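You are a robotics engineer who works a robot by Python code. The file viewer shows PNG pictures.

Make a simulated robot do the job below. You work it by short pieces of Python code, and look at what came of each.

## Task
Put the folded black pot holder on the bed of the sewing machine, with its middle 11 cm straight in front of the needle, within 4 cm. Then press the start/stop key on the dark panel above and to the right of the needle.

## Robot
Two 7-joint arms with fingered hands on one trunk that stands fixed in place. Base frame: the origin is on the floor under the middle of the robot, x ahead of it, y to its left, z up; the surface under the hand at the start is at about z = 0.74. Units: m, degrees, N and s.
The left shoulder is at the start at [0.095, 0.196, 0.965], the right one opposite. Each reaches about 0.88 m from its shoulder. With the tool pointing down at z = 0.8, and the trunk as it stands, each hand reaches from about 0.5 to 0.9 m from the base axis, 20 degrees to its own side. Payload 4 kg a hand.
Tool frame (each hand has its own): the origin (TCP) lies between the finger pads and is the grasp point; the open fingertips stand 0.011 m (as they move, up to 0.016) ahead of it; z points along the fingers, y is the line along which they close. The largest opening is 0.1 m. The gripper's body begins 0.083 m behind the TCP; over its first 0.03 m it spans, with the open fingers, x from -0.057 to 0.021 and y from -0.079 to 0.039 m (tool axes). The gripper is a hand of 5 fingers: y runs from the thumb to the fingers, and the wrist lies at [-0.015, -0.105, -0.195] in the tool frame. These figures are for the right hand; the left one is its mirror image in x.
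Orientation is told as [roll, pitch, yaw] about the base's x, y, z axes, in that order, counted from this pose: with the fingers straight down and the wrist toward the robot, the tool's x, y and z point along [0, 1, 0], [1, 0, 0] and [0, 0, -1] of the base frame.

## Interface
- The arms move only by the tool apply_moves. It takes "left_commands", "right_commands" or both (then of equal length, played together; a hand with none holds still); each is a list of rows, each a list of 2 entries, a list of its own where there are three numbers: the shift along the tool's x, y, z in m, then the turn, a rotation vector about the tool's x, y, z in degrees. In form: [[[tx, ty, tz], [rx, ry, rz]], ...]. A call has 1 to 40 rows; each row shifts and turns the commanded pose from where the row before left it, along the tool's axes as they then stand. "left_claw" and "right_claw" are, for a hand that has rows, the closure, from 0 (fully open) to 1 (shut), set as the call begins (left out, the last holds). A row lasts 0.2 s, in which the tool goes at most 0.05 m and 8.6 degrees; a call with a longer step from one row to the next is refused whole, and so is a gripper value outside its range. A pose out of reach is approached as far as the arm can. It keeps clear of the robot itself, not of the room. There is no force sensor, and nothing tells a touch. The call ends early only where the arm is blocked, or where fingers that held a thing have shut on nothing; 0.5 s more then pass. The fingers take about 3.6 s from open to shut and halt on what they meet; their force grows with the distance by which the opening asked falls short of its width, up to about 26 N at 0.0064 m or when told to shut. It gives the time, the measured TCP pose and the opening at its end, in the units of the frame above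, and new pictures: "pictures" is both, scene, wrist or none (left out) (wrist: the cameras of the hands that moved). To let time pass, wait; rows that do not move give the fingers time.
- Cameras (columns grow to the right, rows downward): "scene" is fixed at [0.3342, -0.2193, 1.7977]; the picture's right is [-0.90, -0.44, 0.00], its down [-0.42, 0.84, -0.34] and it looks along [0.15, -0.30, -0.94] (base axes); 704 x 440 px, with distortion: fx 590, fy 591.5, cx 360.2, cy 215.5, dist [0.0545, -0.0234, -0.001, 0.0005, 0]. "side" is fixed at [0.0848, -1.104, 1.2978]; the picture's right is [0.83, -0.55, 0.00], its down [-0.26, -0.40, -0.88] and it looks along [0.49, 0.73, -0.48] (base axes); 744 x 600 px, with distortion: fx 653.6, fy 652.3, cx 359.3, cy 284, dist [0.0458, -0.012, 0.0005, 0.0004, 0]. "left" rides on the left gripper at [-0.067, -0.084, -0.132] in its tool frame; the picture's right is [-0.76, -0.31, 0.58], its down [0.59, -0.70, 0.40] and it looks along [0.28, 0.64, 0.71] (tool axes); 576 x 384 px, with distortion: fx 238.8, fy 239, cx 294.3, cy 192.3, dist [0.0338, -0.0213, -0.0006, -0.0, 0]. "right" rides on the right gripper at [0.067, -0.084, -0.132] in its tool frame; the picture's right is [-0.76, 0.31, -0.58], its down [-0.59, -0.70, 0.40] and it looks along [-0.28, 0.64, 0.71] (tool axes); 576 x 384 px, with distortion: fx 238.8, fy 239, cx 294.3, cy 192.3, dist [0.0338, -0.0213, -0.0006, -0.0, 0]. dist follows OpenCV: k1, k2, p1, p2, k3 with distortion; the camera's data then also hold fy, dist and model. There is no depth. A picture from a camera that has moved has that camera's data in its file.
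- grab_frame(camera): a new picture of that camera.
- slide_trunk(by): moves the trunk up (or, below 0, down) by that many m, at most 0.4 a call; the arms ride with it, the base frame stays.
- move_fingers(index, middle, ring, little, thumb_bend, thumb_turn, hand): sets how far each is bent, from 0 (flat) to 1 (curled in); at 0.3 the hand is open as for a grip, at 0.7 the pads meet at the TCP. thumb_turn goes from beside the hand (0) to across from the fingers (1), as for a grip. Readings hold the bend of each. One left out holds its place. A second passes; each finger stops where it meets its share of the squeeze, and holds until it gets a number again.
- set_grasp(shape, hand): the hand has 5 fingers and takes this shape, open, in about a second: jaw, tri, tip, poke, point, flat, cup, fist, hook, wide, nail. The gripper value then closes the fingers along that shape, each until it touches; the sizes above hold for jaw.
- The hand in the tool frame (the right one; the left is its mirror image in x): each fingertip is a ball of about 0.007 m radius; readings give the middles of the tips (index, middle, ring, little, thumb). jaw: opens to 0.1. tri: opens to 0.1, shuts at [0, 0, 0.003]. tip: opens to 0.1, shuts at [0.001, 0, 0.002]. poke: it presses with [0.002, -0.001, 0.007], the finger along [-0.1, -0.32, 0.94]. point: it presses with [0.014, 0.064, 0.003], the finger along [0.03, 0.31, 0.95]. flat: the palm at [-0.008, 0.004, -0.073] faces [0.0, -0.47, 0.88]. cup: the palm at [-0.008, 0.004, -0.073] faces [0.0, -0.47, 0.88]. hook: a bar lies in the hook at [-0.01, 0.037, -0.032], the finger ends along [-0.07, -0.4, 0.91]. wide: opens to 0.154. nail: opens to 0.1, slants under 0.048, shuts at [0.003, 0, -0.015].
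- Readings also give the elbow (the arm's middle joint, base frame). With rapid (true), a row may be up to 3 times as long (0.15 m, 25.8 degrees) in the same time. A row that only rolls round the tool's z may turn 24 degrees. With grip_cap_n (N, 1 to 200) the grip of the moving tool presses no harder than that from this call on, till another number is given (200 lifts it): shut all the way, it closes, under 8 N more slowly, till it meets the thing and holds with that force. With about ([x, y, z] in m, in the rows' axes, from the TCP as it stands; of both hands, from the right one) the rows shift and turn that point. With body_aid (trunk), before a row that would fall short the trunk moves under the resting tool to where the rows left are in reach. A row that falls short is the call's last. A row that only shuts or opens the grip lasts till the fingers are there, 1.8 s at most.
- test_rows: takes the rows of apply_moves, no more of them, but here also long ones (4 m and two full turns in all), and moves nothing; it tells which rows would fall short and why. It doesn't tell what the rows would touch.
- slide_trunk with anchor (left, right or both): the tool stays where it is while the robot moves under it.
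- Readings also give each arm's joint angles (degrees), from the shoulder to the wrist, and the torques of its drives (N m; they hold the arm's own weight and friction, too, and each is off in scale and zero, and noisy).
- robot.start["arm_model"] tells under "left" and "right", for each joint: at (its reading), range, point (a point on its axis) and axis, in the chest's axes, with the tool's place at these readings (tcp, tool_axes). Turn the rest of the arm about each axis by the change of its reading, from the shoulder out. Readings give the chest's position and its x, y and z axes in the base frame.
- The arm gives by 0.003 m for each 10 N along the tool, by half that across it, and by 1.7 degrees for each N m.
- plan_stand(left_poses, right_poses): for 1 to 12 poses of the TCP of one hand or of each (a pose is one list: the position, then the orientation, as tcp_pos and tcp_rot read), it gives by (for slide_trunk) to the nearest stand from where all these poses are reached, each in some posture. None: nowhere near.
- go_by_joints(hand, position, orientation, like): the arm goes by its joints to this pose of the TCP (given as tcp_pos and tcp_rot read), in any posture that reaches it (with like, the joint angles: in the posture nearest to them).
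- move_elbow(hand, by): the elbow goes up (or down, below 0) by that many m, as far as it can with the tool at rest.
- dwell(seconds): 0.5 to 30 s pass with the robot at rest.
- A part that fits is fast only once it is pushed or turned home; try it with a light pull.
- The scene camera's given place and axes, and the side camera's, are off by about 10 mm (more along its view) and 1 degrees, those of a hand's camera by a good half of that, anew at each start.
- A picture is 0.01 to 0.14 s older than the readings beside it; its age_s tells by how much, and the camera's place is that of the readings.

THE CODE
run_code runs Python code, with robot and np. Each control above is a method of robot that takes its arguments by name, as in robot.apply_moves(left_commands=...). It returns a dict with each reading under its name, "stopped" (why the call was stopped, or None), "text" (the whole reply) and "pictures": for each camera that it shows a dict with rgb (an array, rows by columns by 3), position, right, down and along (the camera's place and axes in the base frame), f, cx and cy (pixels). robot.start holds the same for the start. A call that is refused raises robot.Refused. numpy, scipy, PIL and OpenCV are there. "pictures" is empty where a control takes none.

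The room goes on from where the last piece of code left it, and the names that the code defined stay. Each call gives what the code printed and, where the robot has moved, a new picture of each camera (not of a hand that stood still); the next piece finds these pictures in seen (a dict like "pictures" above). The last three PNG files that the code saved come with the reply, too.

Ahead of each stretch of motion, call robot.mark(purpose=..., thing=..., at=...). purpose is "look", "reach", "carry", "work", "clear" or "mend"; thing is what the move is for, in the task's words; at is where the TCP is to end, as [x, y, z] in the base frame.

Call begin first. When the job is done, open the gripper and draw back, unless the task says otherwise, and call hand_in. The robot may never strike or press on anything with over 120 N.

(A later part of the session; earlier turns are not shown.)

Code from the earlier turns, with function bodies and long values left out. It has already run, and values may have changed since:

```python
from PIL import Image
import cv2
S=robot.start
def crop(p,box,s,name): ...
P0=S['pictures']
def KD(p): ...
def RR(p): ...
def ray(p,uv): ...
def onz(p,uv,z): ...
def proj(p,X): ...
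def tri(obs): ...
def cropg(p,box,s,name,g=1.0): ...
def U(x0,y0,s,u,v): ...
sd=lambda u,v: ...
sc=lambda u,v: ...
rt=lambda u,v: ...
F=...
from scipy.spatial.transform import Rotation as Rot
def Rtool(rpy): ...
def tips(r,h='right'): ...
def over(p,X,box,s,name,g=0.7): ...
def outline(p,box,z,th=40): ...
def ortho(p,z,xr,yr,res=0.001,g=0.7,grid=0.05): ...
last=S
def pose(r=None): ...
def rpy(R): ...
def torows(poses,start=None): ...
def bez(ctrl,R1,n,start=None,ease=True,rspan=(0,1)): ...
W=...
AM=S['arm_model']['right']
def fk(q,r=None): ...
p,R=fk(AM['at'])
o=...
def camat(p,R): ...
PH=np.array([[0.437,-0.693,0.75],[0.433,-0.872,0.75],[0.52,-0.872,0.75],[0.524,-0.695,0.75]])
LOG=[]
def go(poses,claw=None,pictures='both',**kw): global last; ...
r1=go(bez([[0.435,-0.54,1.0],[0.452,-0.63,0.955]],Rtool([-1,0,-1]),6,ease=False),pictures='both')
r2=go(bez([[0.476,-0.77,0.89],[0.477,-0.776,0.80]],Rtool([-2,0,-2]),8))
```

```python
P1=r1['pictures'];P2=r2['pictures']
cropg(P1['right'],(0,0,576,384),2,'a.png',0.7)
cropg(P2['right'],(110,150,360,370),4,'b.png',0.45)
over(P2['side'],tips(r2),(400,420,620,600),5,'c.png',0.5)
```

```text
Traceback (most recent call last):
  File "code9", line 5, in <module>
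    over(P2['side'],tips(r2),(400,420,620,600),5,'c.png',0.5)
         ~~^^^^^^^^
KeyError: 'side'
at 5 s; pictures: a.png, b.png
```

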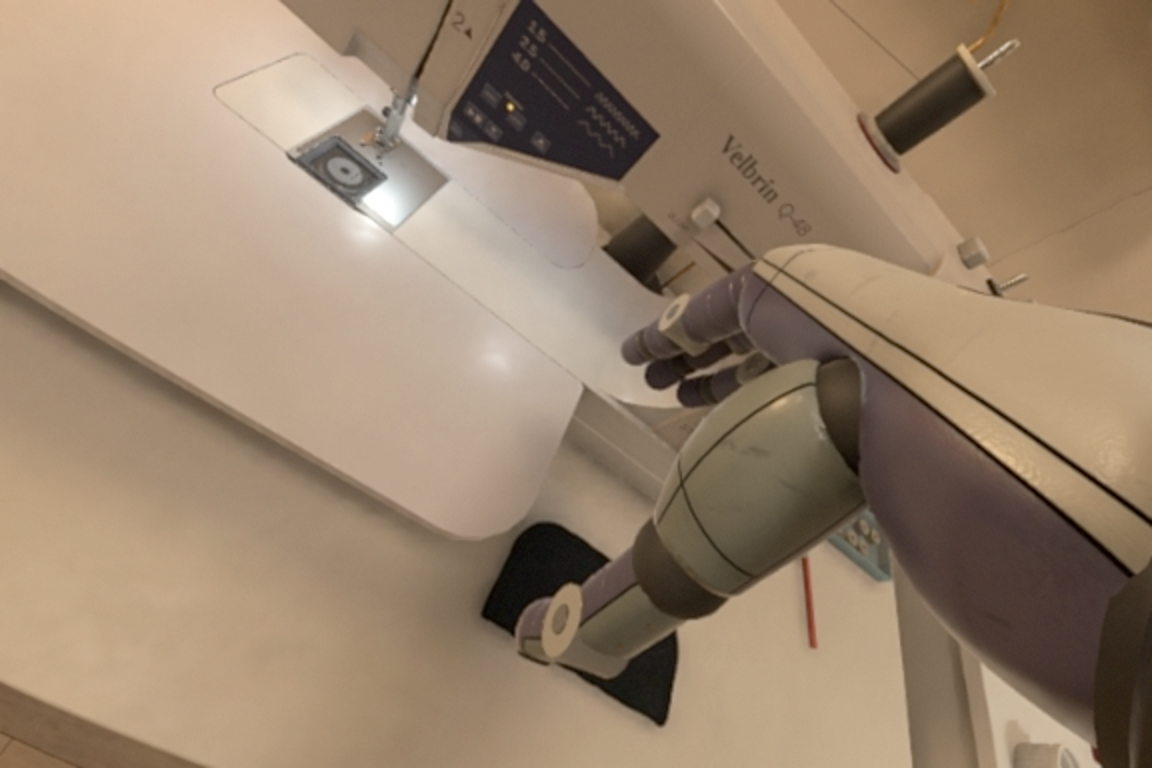

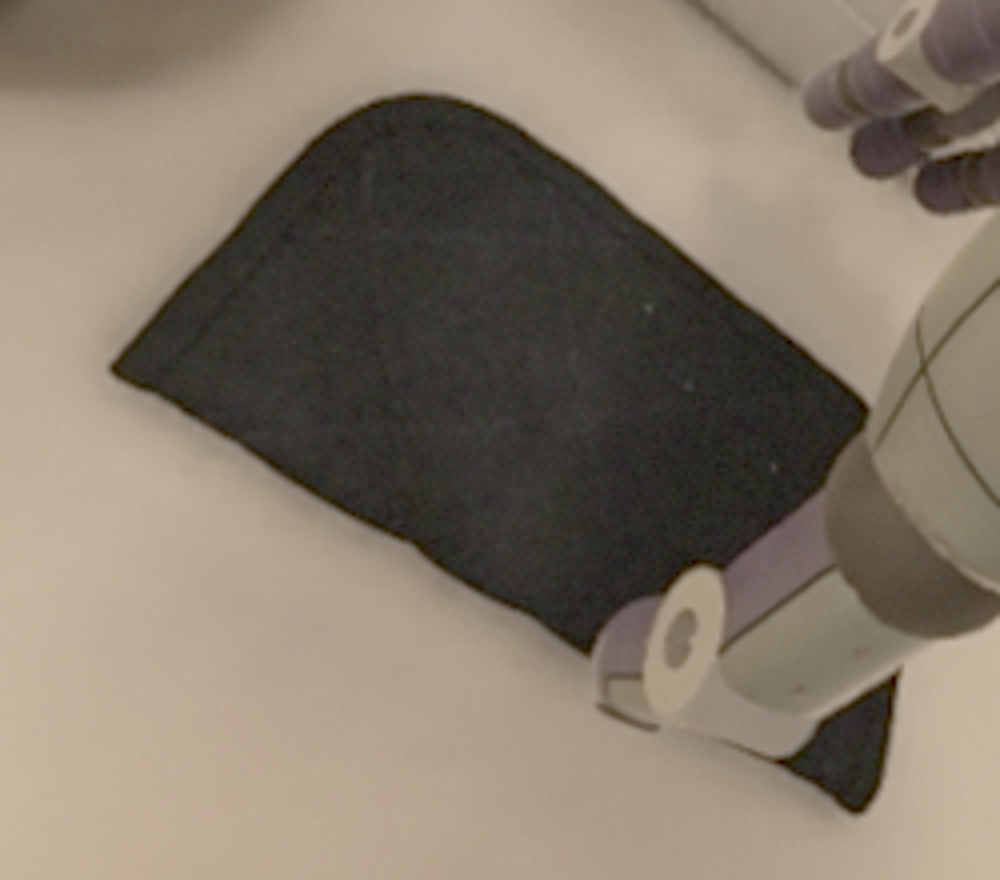

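```python
P2['side']=seen['side']
cropg(P1['right'],(130,0,340,130),6,'a.png',0.7)
cropg(P1['right'],(230,170,420,375),5,'b.png',0.6)
over(P2['side'],tips(r2),(400,420,620,600),5,'c.png',0.5)
```

```text
at 5 s; pictures: a.png, b.png, c.png
```

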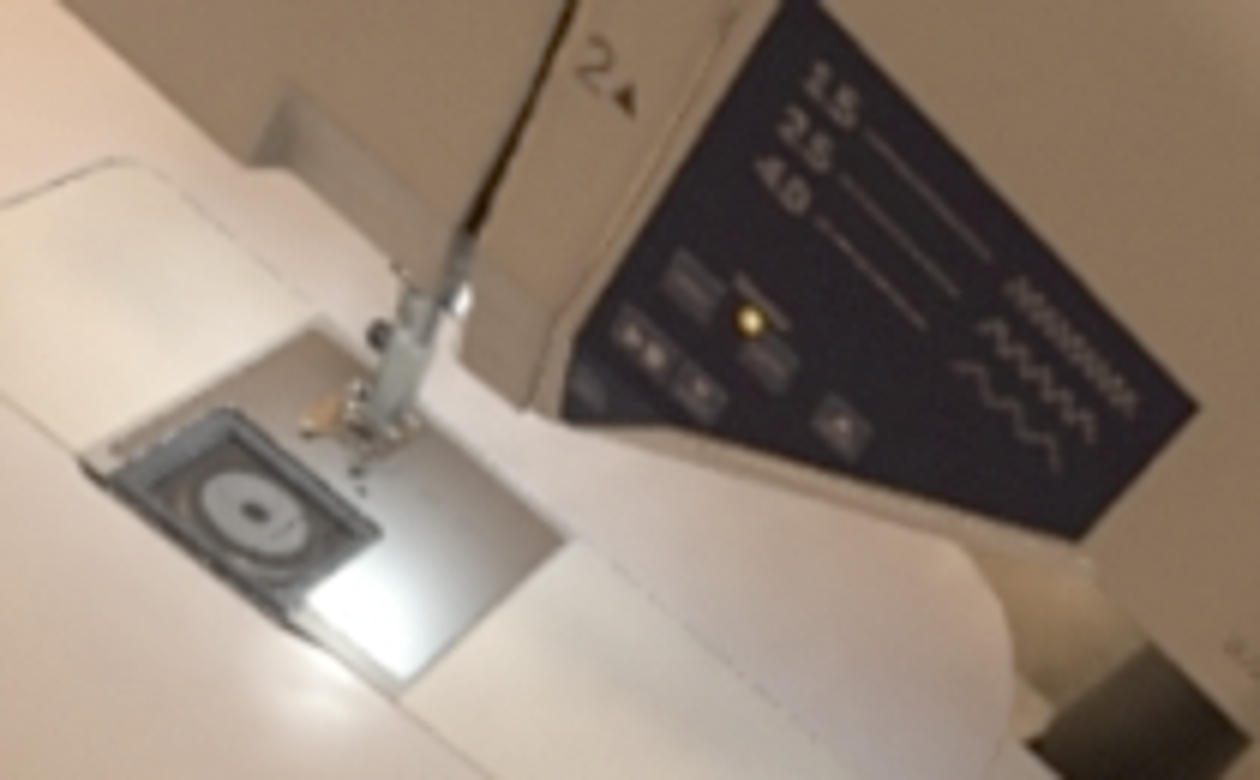

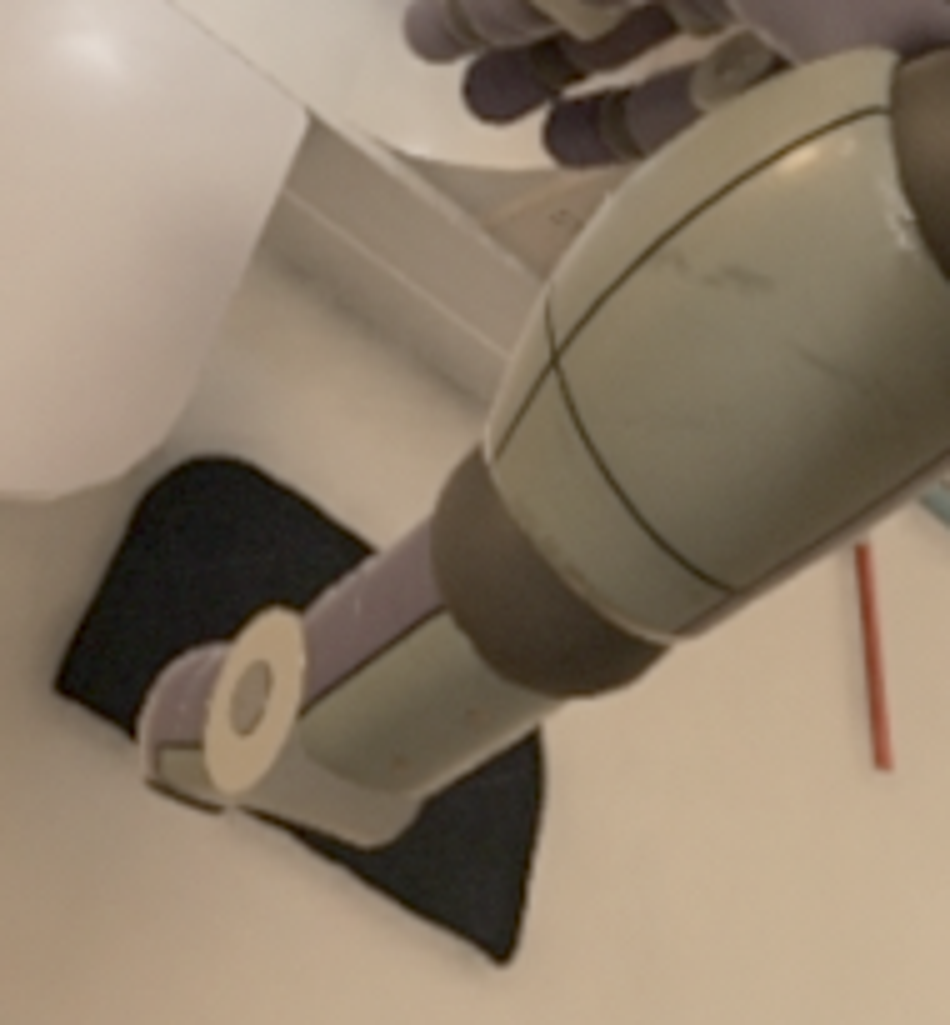

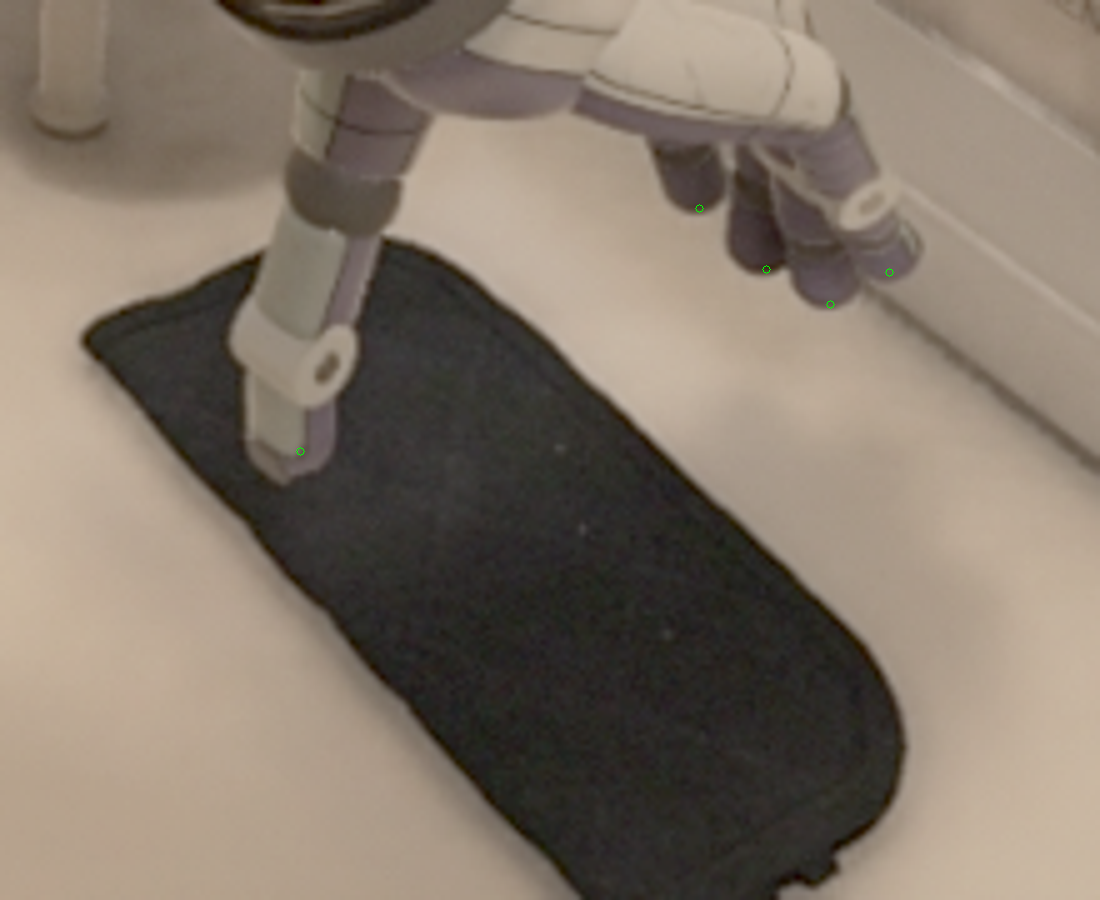

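```python
from scipy.optimize import least_squares
a1=lambda u,v:U(130,0,6,u,v); b1=lambda u,v:U(230,170,5,u,v); b2=lambda u,v:U(110,150,4,u,v); s2=lambda u,v:U(400,420,5,u,v)
V={'side':(P0['side'],'side'),'scene':(P0['scene'],'scene'),'right':(P0['right'],'w'),'r1':(P1['right'],'w'),'r2':(P2['right'],'w')}
F['bobbin']['r1']=a1(254,511);F['plateFR']['r1']=a1(399,692);F['plateBR']['r1']=a1(570,539);F['covFL']['r1']=a1(80,463);F['covBR']['r1']=a1(385,531);F['led']['r1']=a1(750,320);F['panTR']['r1']=a1(1201,406)
F['plateBL']={'right':rt(391,385),'r1':a1(320,317)}
F['panBR']={'side':sd(672,425),'r1':a1(1079,544)}
F['tri2']={'side':sd(361,267),'r1':a1(626,101),'right':rt(726,421)}
F['tri4']={'side':sd(304,181),'right':rt(702,341)}
F['key']={'side':sd(408,424),'r1':a1(643,345)}
F['key2']={'side':sd(441,442),'r1':a1(700,391)}
F['key5']={'side':sd(517,416),'r1':a1(842,426)}
F['phNL']['r1']=b1(55,688);F['phNL']['r2']=b2(110,370)
F['phNR']['r1']=b1(505,966);F['phNR']['r2']=b2(862,814); F['phNR']['right']=U(240,120,4,523,1039)
F['sp1']={'side':s2(560,448),'r2':b2(648,308)};F['sp2']={'side':s2(582,529),'r2':b2(688,385)};F['sp3']={'side':s2(667,634),'r2':b2(774,467)}
F['bedC']={'scene':sc(708,158),'r1':b1(307,110),'r2':np.array([252.5,35.])}
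F['penEnd']={'right':U(240,120,4,734,905),'r1':b1(883,770),'r2':np.array([434,296.])}
F.pop('foot',None)
FT=[] # known points
for i,uv in enumerate([(438,27),(498,88),(577,133)]): FT.append(('r1',tips(r1)[i],b1(*uv),1.5))
for i,uv in enumerate([(692,182),(759,243),(823,276),(887,248),(290,435)]): FT.append(('side',tips(r2)[i],s2(*uv),1.8))
for i,uv in enumerate([(507,680),(547,703),(577,708),(595,655),(177,770)]): FT.append(('side',tips(S)[i],U(200,0,4,*uv),1.8))
def adj(p,d):
    R=RR(p); c=dict(p); c['position']=np.array(p['position'])+R.T@d[:3]
    R=Rot.from_matrix(R).as_matrix(); R2=Rot.from_rotvec(d[3:6]).as_matrix()@R
    c['right'],c['down'],c['along']=R2; return c
IDX={'side':0,'scene':6,'w':12}
BED=['plateFR','plateBR','plateBL','bedC']
def BA():
    global CAL,PT
    names=list(F); wv=[k for k in V if V[k][1]=='w']
    X0=np.array([tri([(V[c][0],uv) for c,uv in F[k].items()])[0] for k in names])
    n0=18+6*len(wv)
    def res(x,show=False):
        C={k:adj(p,x[IDX[t]:IDX[t]+6]+(x[18+6*wv.index(k):24+6*wv.index(k)] if t=='w' else 0)) for k,(p,t) in V.items()}
        X=x[n0:].reshape(-1,3); r=[]
        for k,q in zip(names,X):
            e=[proj(C[c],q)[0]-uv for c,uv in F[k].items()]
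            r+=list(np.ravel(e)/0.6)
            if show: print(k,q,np.round(np.ravel(e),1))
        for c,q,uv,s in FT:
            e=proj(C[c],q)[0]-uv; r+=list(e/s)
            if show: print(c,e.round(1),end=' ')
        zs=np.array([X[names.index(k)][2] for k in BED]); r+=list((zs-zs.mean())/0.001)
        sg=np.r_[[.007,.007,.012],[.012]*3,[.007,.007,.012],[.012]*3,[.004,.004,.006],[.007]*3,np.tile([.0005]*3+[.0015]*3,len(wv))]
        if show: globals()['CV']=C
        return np.r_[r,x[:n0]/sg]
    s=least_squares(res,np.r_[np.zeros(n0),X0.ravel()],x_scale=0.01,loss='soft_l1',f_scale=2)
    res(s.x,True); CAL={t:s.x[i:i+6] for t,i in IDX.items()}; PT=dict(zip(names,s.x[n0:].reshape(-1,3))); print('\n',CAL)
    sd_=np.sqrt(np.diag(np.linalg.inv(s.jac.T@s.jac)))[n0:].reshape(-1,3); print({k:sd_[names.index(k)] for k in('key','sp2','phNL')})
BA()
def cal(p,t='w'): return adj(p,CAL[t])
```

```text
bobbin [ 0.614  -0.4484  0.8158] [ 0.  -0.1 -0.   0.2  0.   0.1  0.1  0. ]
plateFR [ 0.5947 -0.4955  0.8192] [-1.   0.4 -0.3 -0.4  0.5 -0.9  0.1  0.3]
plateBR [ 0.6718 -0.4953  0.8193] [ 0.1  0.1  0.   0.1 -0.1 -0.1]
covFL [ 0.5916 -0.4242  0.8179] [ 0.1 -0.2  0.2  0.1 -0.1 -0.2  0.   0.2]
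covBR [ 0.632  -0.4677  0.8185] [ 0.4 -0.1  0.1 -0.3 -0.2  0.2 -0.4 -0.1]
led [ 0.6124 -0.5165  0.9339] [-0.   0.1 -0.   0.   0.1 -0.1]
panTL [ 0.6126 -0.4984  0.9791] [-0.2  0.1 -0.2 -0.3]
panTR [ 0.6123 -0.5836  0.9797] [-0.  0.  0. -0. -0. -0.]
phNL [ 0.4341 -0.6927  0.7449] [-0.4  0.1  0.3  0.3  0.   0.1  0.2 -0.2]
phNR [ 0.4265 -0.8661  0.7468] [ 0.1  0.1 -0.3  0.2  0.1 -0.4  0.1  0.1]
headBL [ 0.6152 -0.388   0.8873] [ 0.3 -0.1  0.2  0.1 -0.2 -0.1]
plateBL [ 0.6738 -0.4236  0.8192] [ 0.2 -0.2 -0.2  0.2]
panBR [ 0.6126 -0.5838  0.9471] [-0.   0.1  0.1 -0.1]
tri2 [ 0.6131 -0.4837  0.9464] [ 0.1  0.  -0.1 -0.1  0.1  0.1]
tri4 [ 0.6126 -0.4629  0.9603] [ 0.  -0.1 -0.1  0.1]
key [ 0.6127 -0.5029  0.9151] [-0.  0.  0. -0.]
key2 [ 0.6121 -0.5151  0.9162] [ 0.1 -0.3 -0.2  0.2]
key5 [ 0.6119 -0.5388  0.9315] [-0.  0.  0. -0.]
sp1 [ 0.4998 -0.7745  0.7454] [-0.1  0.   0.  -0. ]
sp2 [ 0.4891 -0.7918  0.7445] [ 0.2 -0.2 -0.2  0.2]
sp3 [ 0.4832 -0.8204  0.7457] [ 0.2 -0.2 -0.2  0.2]
bedC [ 0.59   -0.6638  0.8188] [-0.5  0.2  0.3  0.9  0.  -0.2]
penEnd [ 0.5593 -1.0542  0.7463] [ 0.2  0.1 -0.1 -0.2 -0.   0.1]
r1 [-0.7 -0.7] r1 [0.2 0.5] r1 [0.  0.5] side [-0.1  0.5] side [0.1 0.5] side [0.1 0.7] side [-1. -0.] side [ 1.  -0.8] side [ 0.6 -0.3] side [-0.5  0.4] side [-0.5  0.2] side [-0.8 -0.6] side [ 0.6 -0.8] 
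 {'side': array([-0.0006, -0.0009,  0.0015,  0.0065, -0.0042, -0.0058]), 'scene': array([-0.0012, -0.0035, -0.004 ,  0.0078, -0.003 , -0.0165]), 'w': array([-0.0065,  0.0046, -0.0052,  0.0008,  0.005 ,  0.0055])}
{'key': array([0.0018, 0.0012, 0.0015]), 'sp2': array([0.0012, 0.0009, 0.0015]), 'phNL': array([0.0011, 0.0009, 0.0014])}
at 5 s; pictures: none, as the robot has not moved
```

```python
ims=[ortho(CV[k],0.744,(0.40,0.55),(-0.9,-0.66),0.0005,0.45,0.02) for k in ('r2','side','scene','r1')]
Image.fromarray(np.vstack([np.hstack(ims[:2]),np.hstack(ims[2:])])).save('a.png')
cropg(P2['right'],(60,100,140,170),10,'b.png',0.5)
cropg(P0['side'],(390,405,440,460),14,'c.png',0.5)
for c,box,th in (('scene',(380,75,465,170),70),('side',(405,455,600,600),70)):
    X=outline(CV[c],box,0.743,th); print(c,cv2.minAreaRect((X[:,:2]*1000).astype(np.float32)))
```

```text
scene ((474.6071472167969, -782.7156982421875), (181.7980194091797, 90.00883483886719), 87.5723876953125)
side ((474.0891418457031, -782.7608032226562), (183.572509765625, 92.15946197509766), 86.58744812011719)
at 5 s; pictures: a.png, b.png, c.png
```

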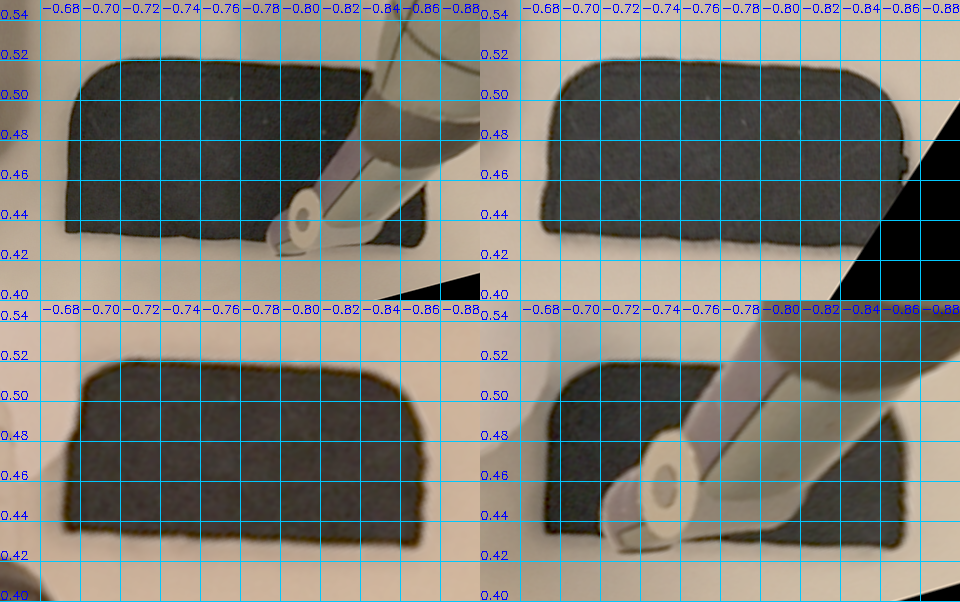

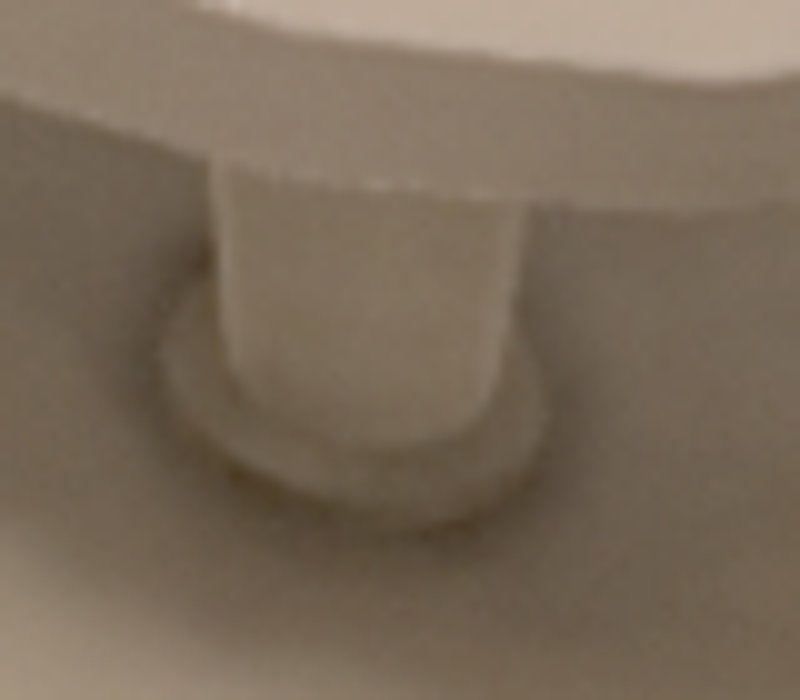

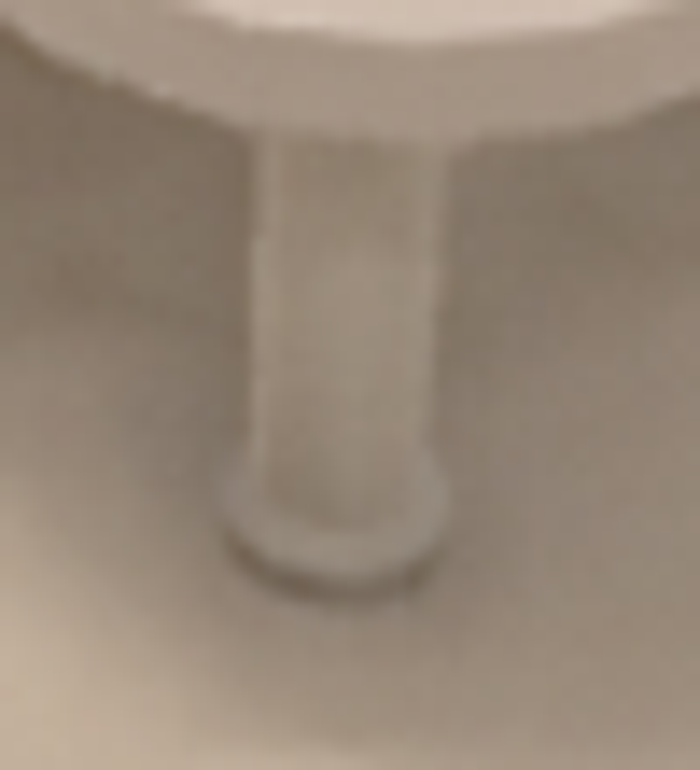

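```python
print(tri([(CV['r2'],U(60,100,10,355,378)),(CV['side'],U(390,405,14,335,500))]))
# table front edge and machine base edge, seen from several cameras
ims=[ortho(CV[k],0.737,(0.28,0.64),(-0.95,-0.45),0.001,0.6,0.05) for k in ('r2','side','scene','r1')]
Image.fromarray(np.vstack([np.hstack(ims[:2]),np.hstack(ims[2:])])).save('a.png')
cropg(P0['side'],(405,455,475,525),12,'b.png',0.35)
cropg(P0['side'],(520,540,600,600),12,'c.png',0.35)
```

```text
(array([ 0.4806, -0.6294,  0.7424]), [array([ 0.1, -0.1]), array([-0.1,  0. ])])
at 5 s; pictures: a.png, b.png, c.png
```

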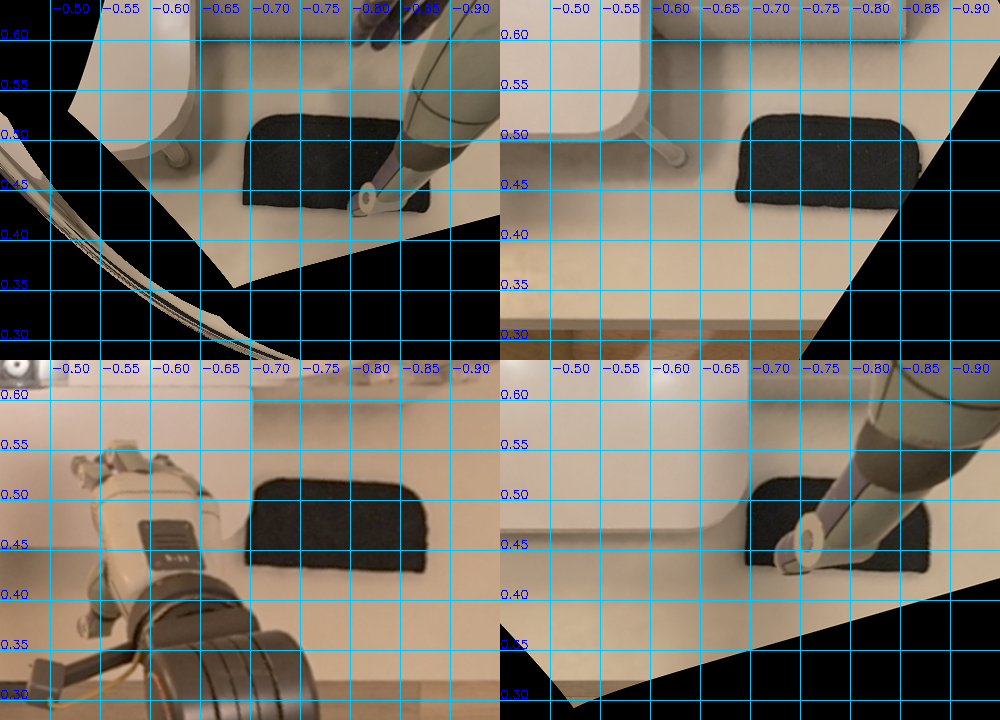

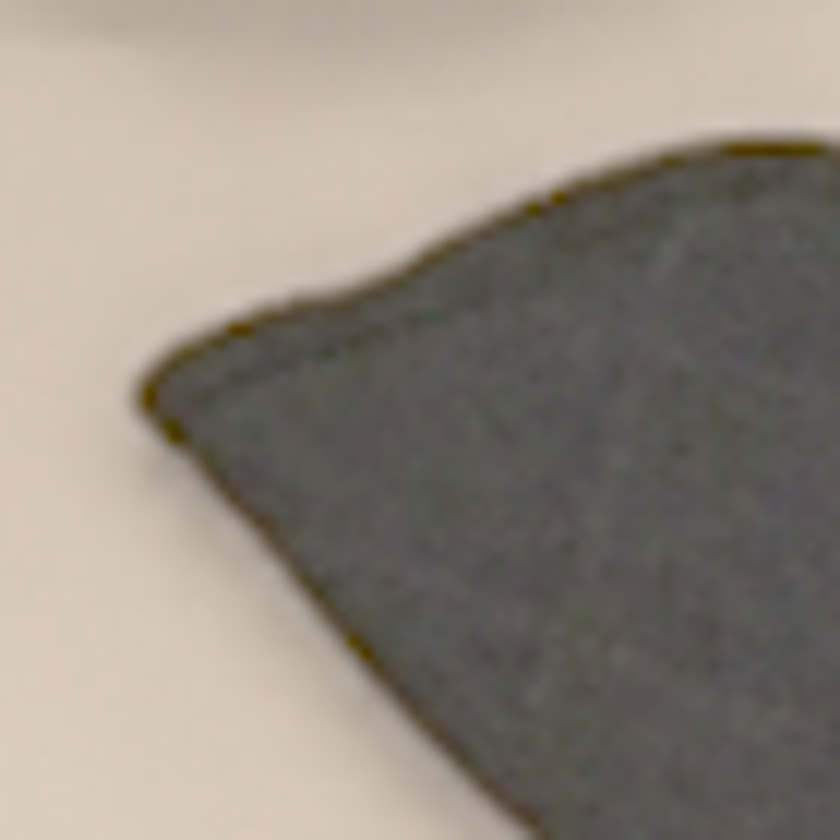

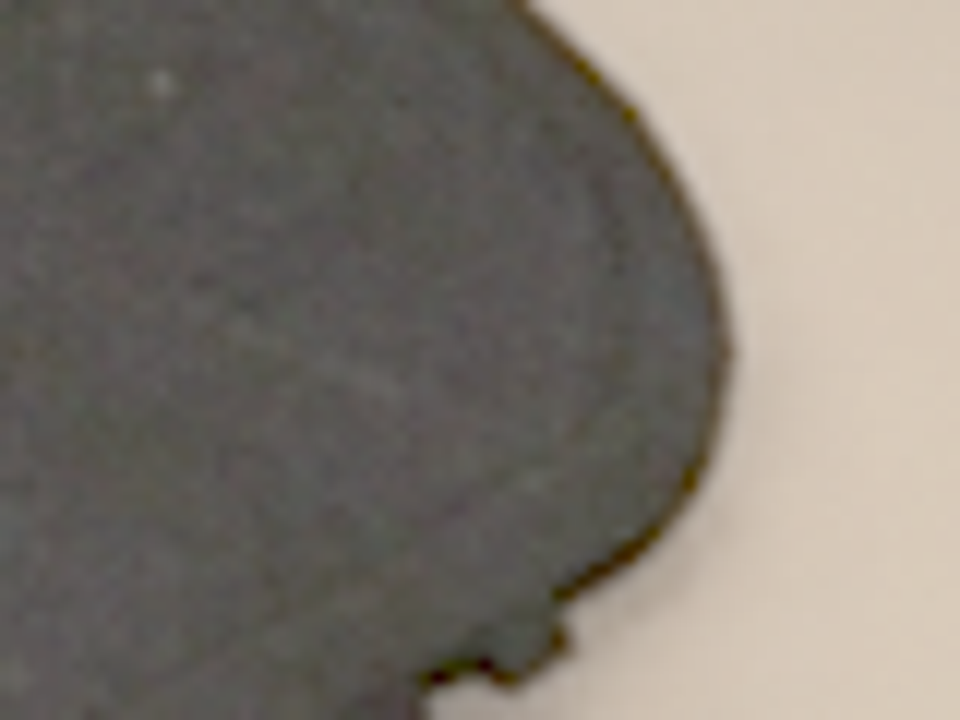

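```python
robot.mark(purpose='reach',thing='folded black pot holder',at=[0.476,-0.777,0.748])
RG=Rtool([-2.3,0,-2.5])
r3=go(bez([[0.476,-0.777,0.78],[0.476,-0.777,0.748]],RG,5))
print(tips(r3))
cropg(r3['pictures']['right'],(110,100,420,384),3.5,'b.png',0.45)
```

```text
stopped None t 6.7 [0.4757, -0.7742, 0.7505] [-2.1, 0.2, -2.6] w 0.0999 
 q [-38.8, 101.6, 26.4, 37.8, 146.0, -53.7, -57.6] tq [6.25, 10.66, 3.57, -3.21, 0.23, 0.21, 0.04] chest [0.076, 0.0001, 0.97]
[[ 0.5315 -0.7698  0.7497]
 [ 0.5318 -0.7883  0.747 ]
 [ 0.5315 -0.8045  0.751 ]
 [ 0.5273 -0.8186  0.7735]
 [ 0.4183 -0.7731  0.7479]]
at 7 s; pictures: scene, right, side, b.png
```

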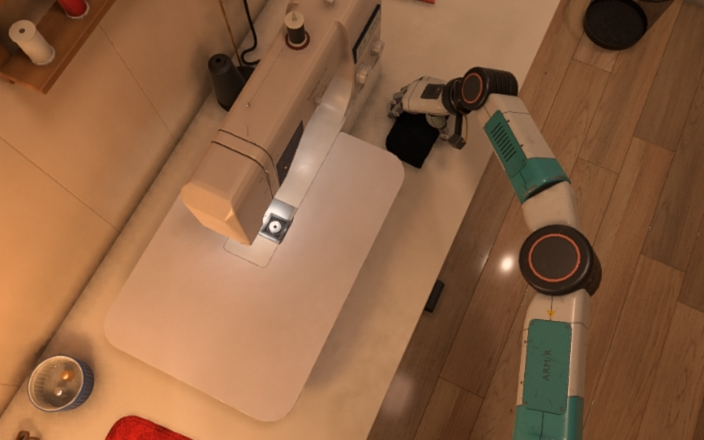

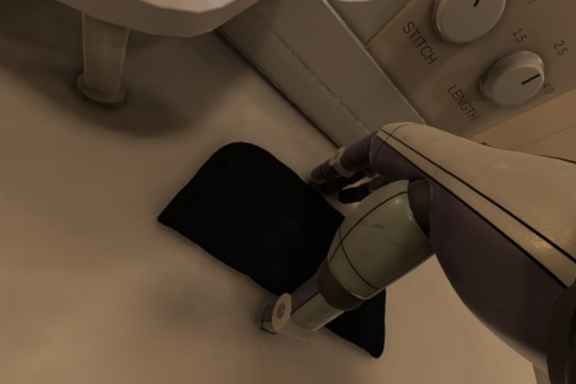

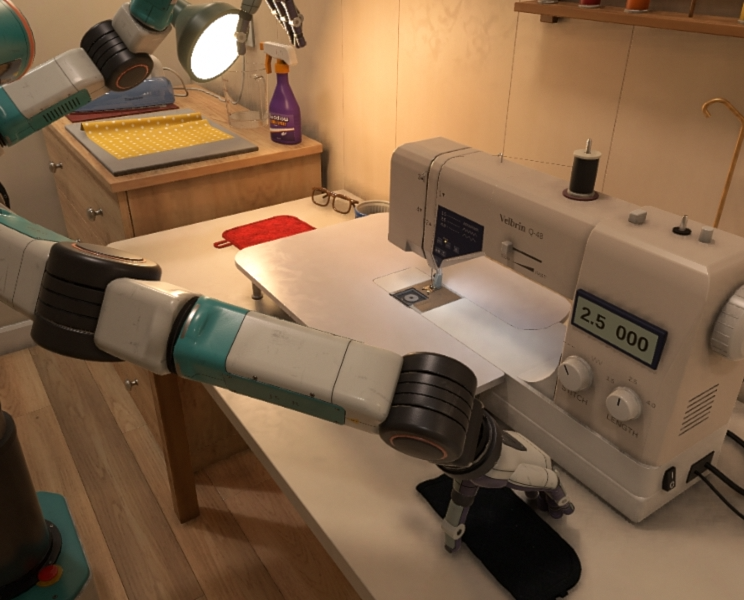

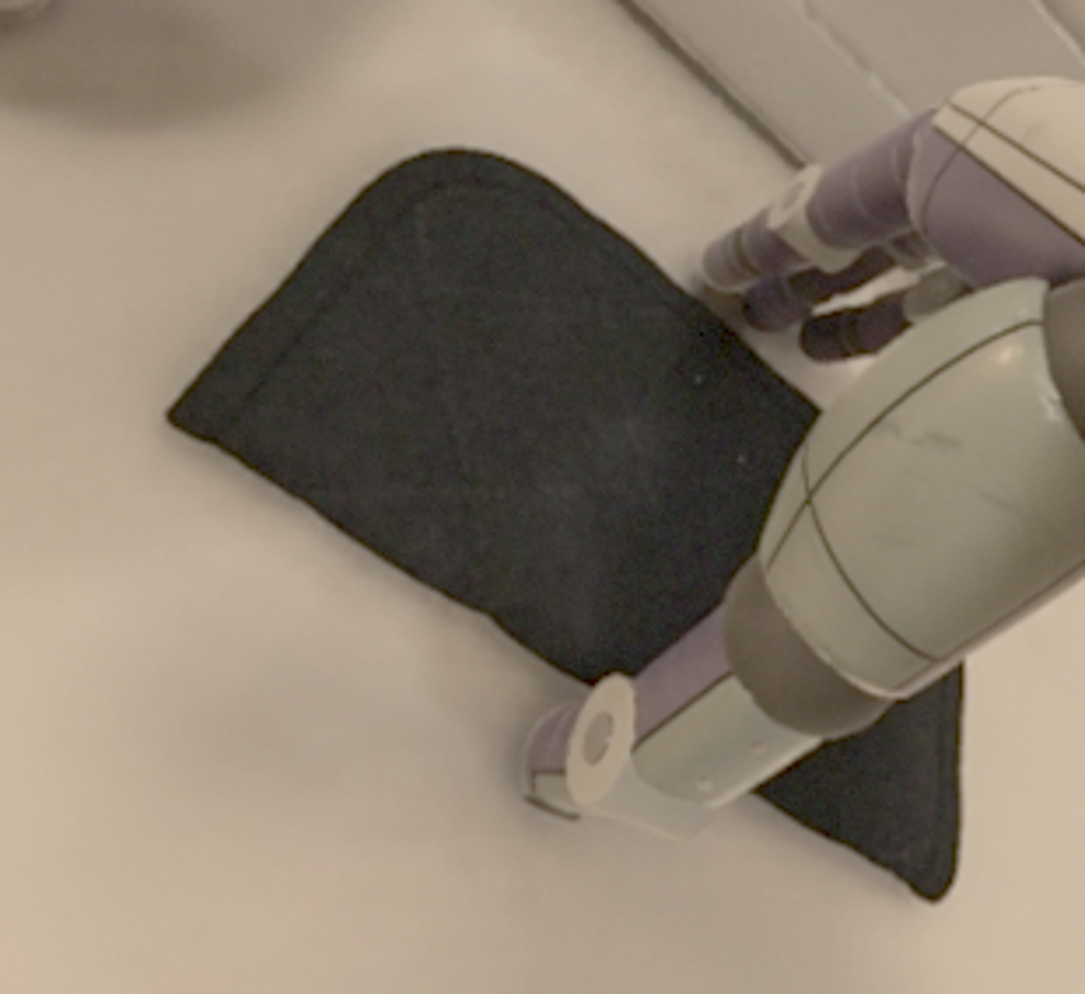

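```python
robot.mark(purpose='reach',thing='folded black pot holder',at=[0.476,-0.775,0.751])
p,R=pose()
r4=go([(p+np.array([0,0,0.0003*i]),R) for i in range(1,7)],claw=0.35,grip_cap_n=15)
print(tips(r4),r4['right_bend'])
cropg(r4['pictures']['right'],(110,100,420,384),3.5,'b.png',0.45)
sdp=robot.grab_frame(camera='side')['pictures']['side']
cropg(sdp,(400,420,620,600),5,'c.png',0.45)
```

```text
stopped None t 9.8 [0.476, -0.7767, 0.7516] [-2.0, 0.0, -2.5] w 0.0343 
 q [-39.0, 101.7, 26.6, 37.4, 146.3, -54.1, -57.8] tq [7.32, 10.3, 2.79, -3.13, 0.03, 0.25, 0.1] chest [0.0761, 0.0001, 0.9699]
[[ 0.4969 -0.7719  0.7479]
 [ 0.4992 -0.7884  0.748 ]
 [ 0.4917 -0.8048  0.7523]
 [ 0.4933 -0.8202  0.7647]
 [ 0.4479 -0.7744  0.7496]] [0.59, 0.56, 0.62, 0.62, 0.54, 1.0]
at 10 s; pictures: scene, right, side, b.png, c.png
```

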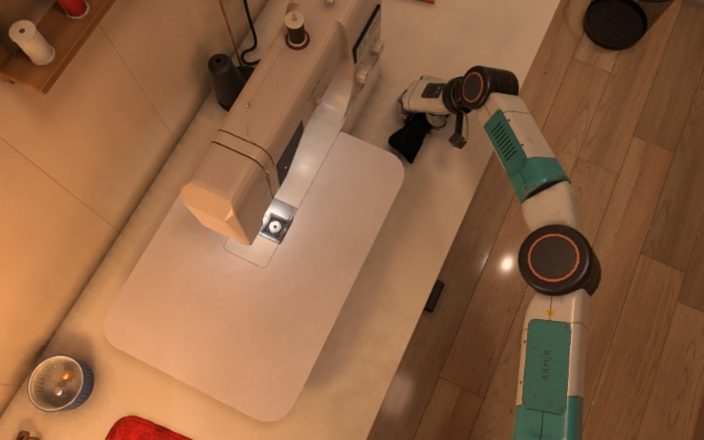

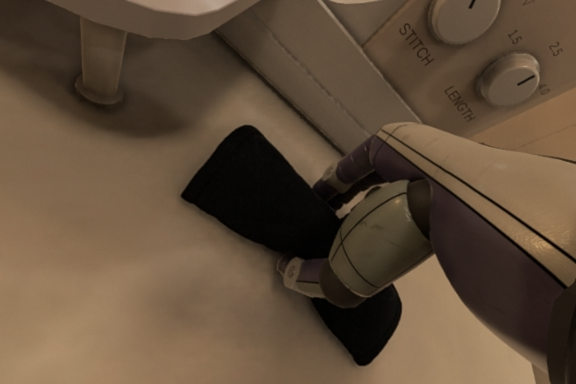

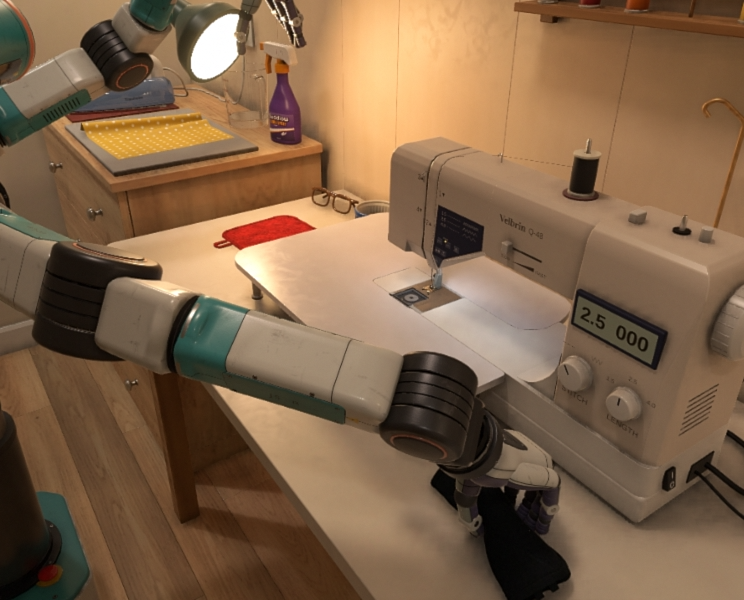

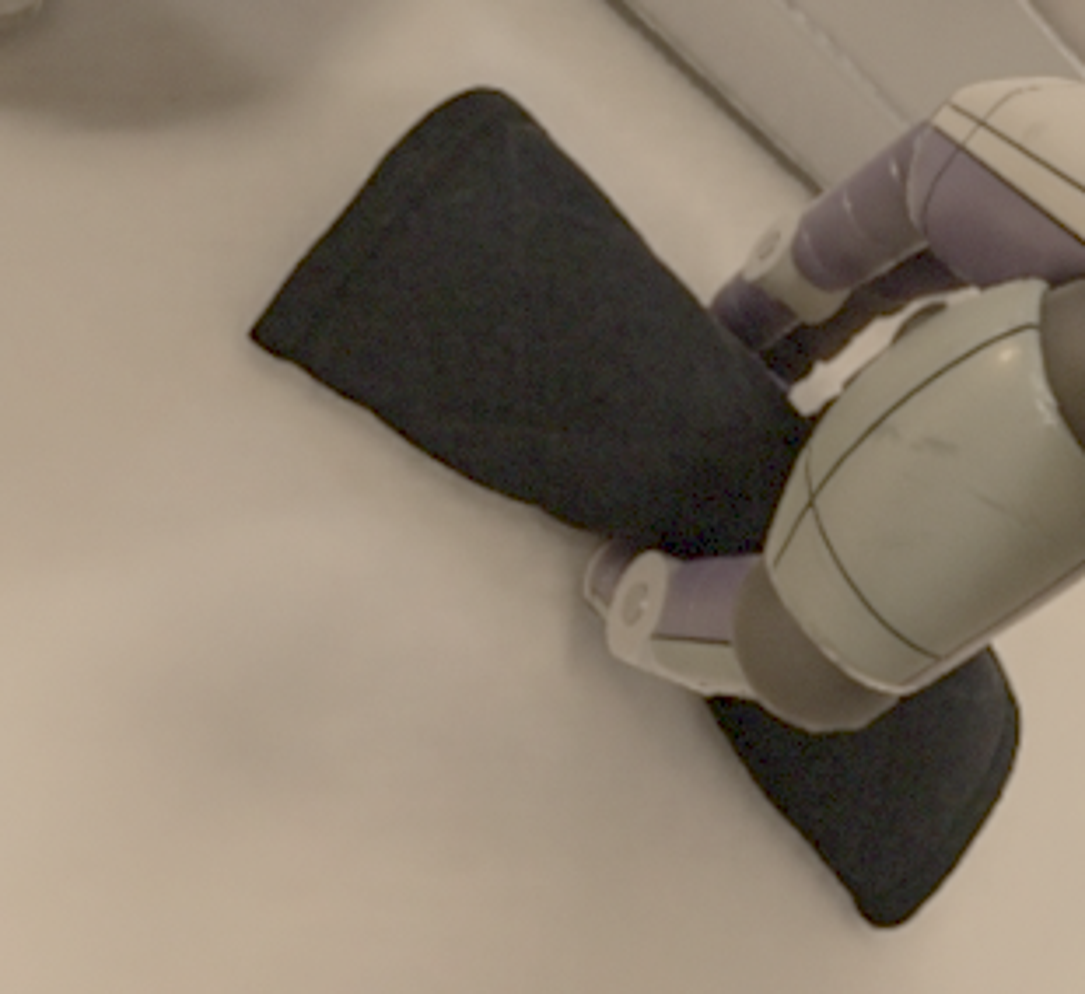

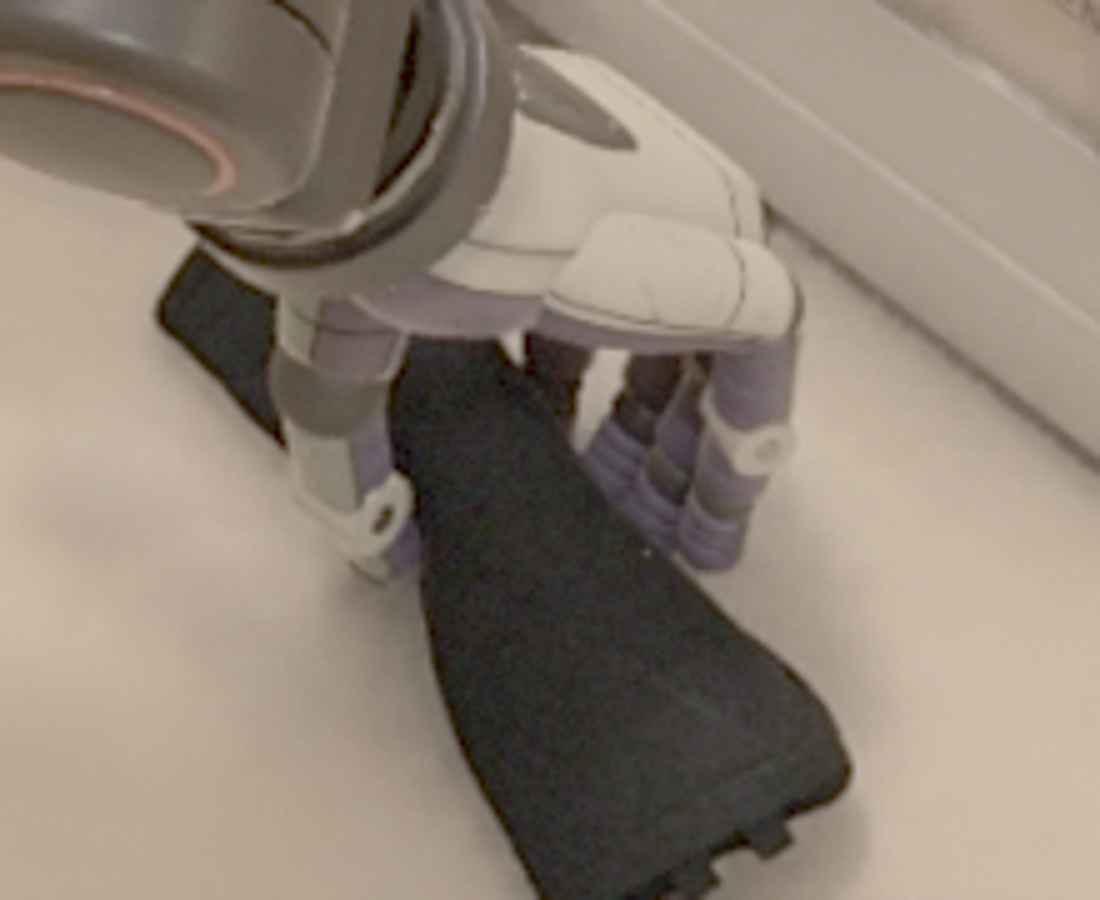

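```python
print(r4['text']); g=robot.grab_frame(camera='right'); print(g['text'])
```

```text
clock: 9.8
left_tcp_pos: [0.6238, -0.0246, 1.1156]
left_tcp_rot: [0.0, 0.0, 0.0]
left_gripper_width: 0.0999
left_shape: jaw
left_bend: [0.3, 0.3, 0.3, 0.3, 0.3, 0.98]
left_fingertips: [[-0.0062, 0.0548, -0.0001], [0.0111, 0.057, 0.0035], [0.0289, 0.0581, 0.0003], [0.0434, 0.0528, -0.0212], [-0.0003, -0.0581, 0.0026]]
left_joint angles: [122.0, 3.1, -48.9, 67.0, 52.9, -115.2, 47.9]
left_joint torques: [20.27, 2.14, 5.18, -0.65, -0.33, 0.16, -0.06]
left_elbow: [0.4162, 0.1871, 1.086]
right_tcp_pos: [0.476, -0.7767, 0.7516]
right_tcp_rot: [-2.0, 0.0, -2.5]
right_gripper_width: 0.0343
right_shape: jaw
right_bend: [0.59, 0.56, 0.62, 0.62, 0.54, 1.0]
right_fingertips: [[0.0058, 0.0207, 0.0035], [-0.0105, 0.0237, 0.004], [-0.0274, 0.0169, 0.0003], [-0.0431, 0.0192, -0.0116], [0.0011, -0.0282, 0.002]]
right_joint angles: [-39.0, 101.7, 26.6, 37.4, 146.3, -54.1, -57.8]
right_joint torques: [7.32, 10.3, 2.79, -3.13, 0.03, 0.25, 0.1]
right_elbow: [0.1783, -0.5309, 0.9911]
right joints allow a turn about the tool's z of: [10.0, 0.0]
trunk travel left (down, up): [-0.166, 0.58]
chest position: [0.0761, 0.0001, 0.9699]
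chest axes: [[0.9676, -0.0003, -0.2526], [0.0002, 1.0, -0.0003], [0.2526, 0.0002, 0.9676]]
taken
at 10 s; pictures: none, as the robot has not moved
```

```python
p,R=pose()
r5=go([(p+np.array([0,0,0.0005]),R)],claw=1.0,grip_cap_n=15)
print(tips(r5),r5['right_bend'])
cropg(r5['pictures']['right'],(110,100,420,384),3.5,'a.png',0.45)
if r5['stopped'] is None and r5['right_gripper_width']>0.004:
    robot.mark(purpose='carry',thing='folded black pot holder',at=[0.533,-0.443,0.832])
    r6=go(bez([[0.474,-0.776,0.80],[0.466,-0.774,0.865]],Rtool([-2.5,0,-2.5]),7))
    print(r6['right_bend'])
    cropg(r6['pictures']['right'],(110,100,420,384),3.5,'b.png',0.45)
sdp=robot.grab_frame(camera='side')['pictures']['side']
cropg(sdp,(400,330,660,600),4,'c.png',0.45)
```

```text
stopped None t 10.8 [0.4749, -0.7765, 0.7507] [-2.2, 0.0, -2.5] w 0.0191 
 q [-38.7, 101.4, 26.5, 37.6, 146.0, -54.0, -57.9] tq [8.52, 11.48, 4.13, -3.48, 0.37, 0.36, 0.14] chest [0.0762, -0.0003, 0.9699]
[[ 0.4851 -0.7714  0.748 ]
 [ 0.4874 -0.788   0.7489]
 [ 0.4846 -0.8043  0.7503]
 [ 0.4861 -0.8195  0.7635]
 [ 0.4647 -0.7752  0.7512]] [0.68, 0.67, 0.67, 0.67, 0.62, 1.0]
stopped None t 12.8 [0.4643, -0.7737, 0.8657] [-2.6, -0.1, -2.7] w 0.0098 
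 q [-12.3, 102.3, 22.0, 38.8, 125.8, -66.7, -47.8] tq [8.09, 18.7, 5.24, -1.79, 0.49, 0.5, 0.07] chest [0.0763, -0.0003, 0.9699]
[0.68, 0.69, 0.71, 0.71, 0.65, 1.0]
at 13 s; pictures: scene, right, side, a.png, b.png, c.png
```

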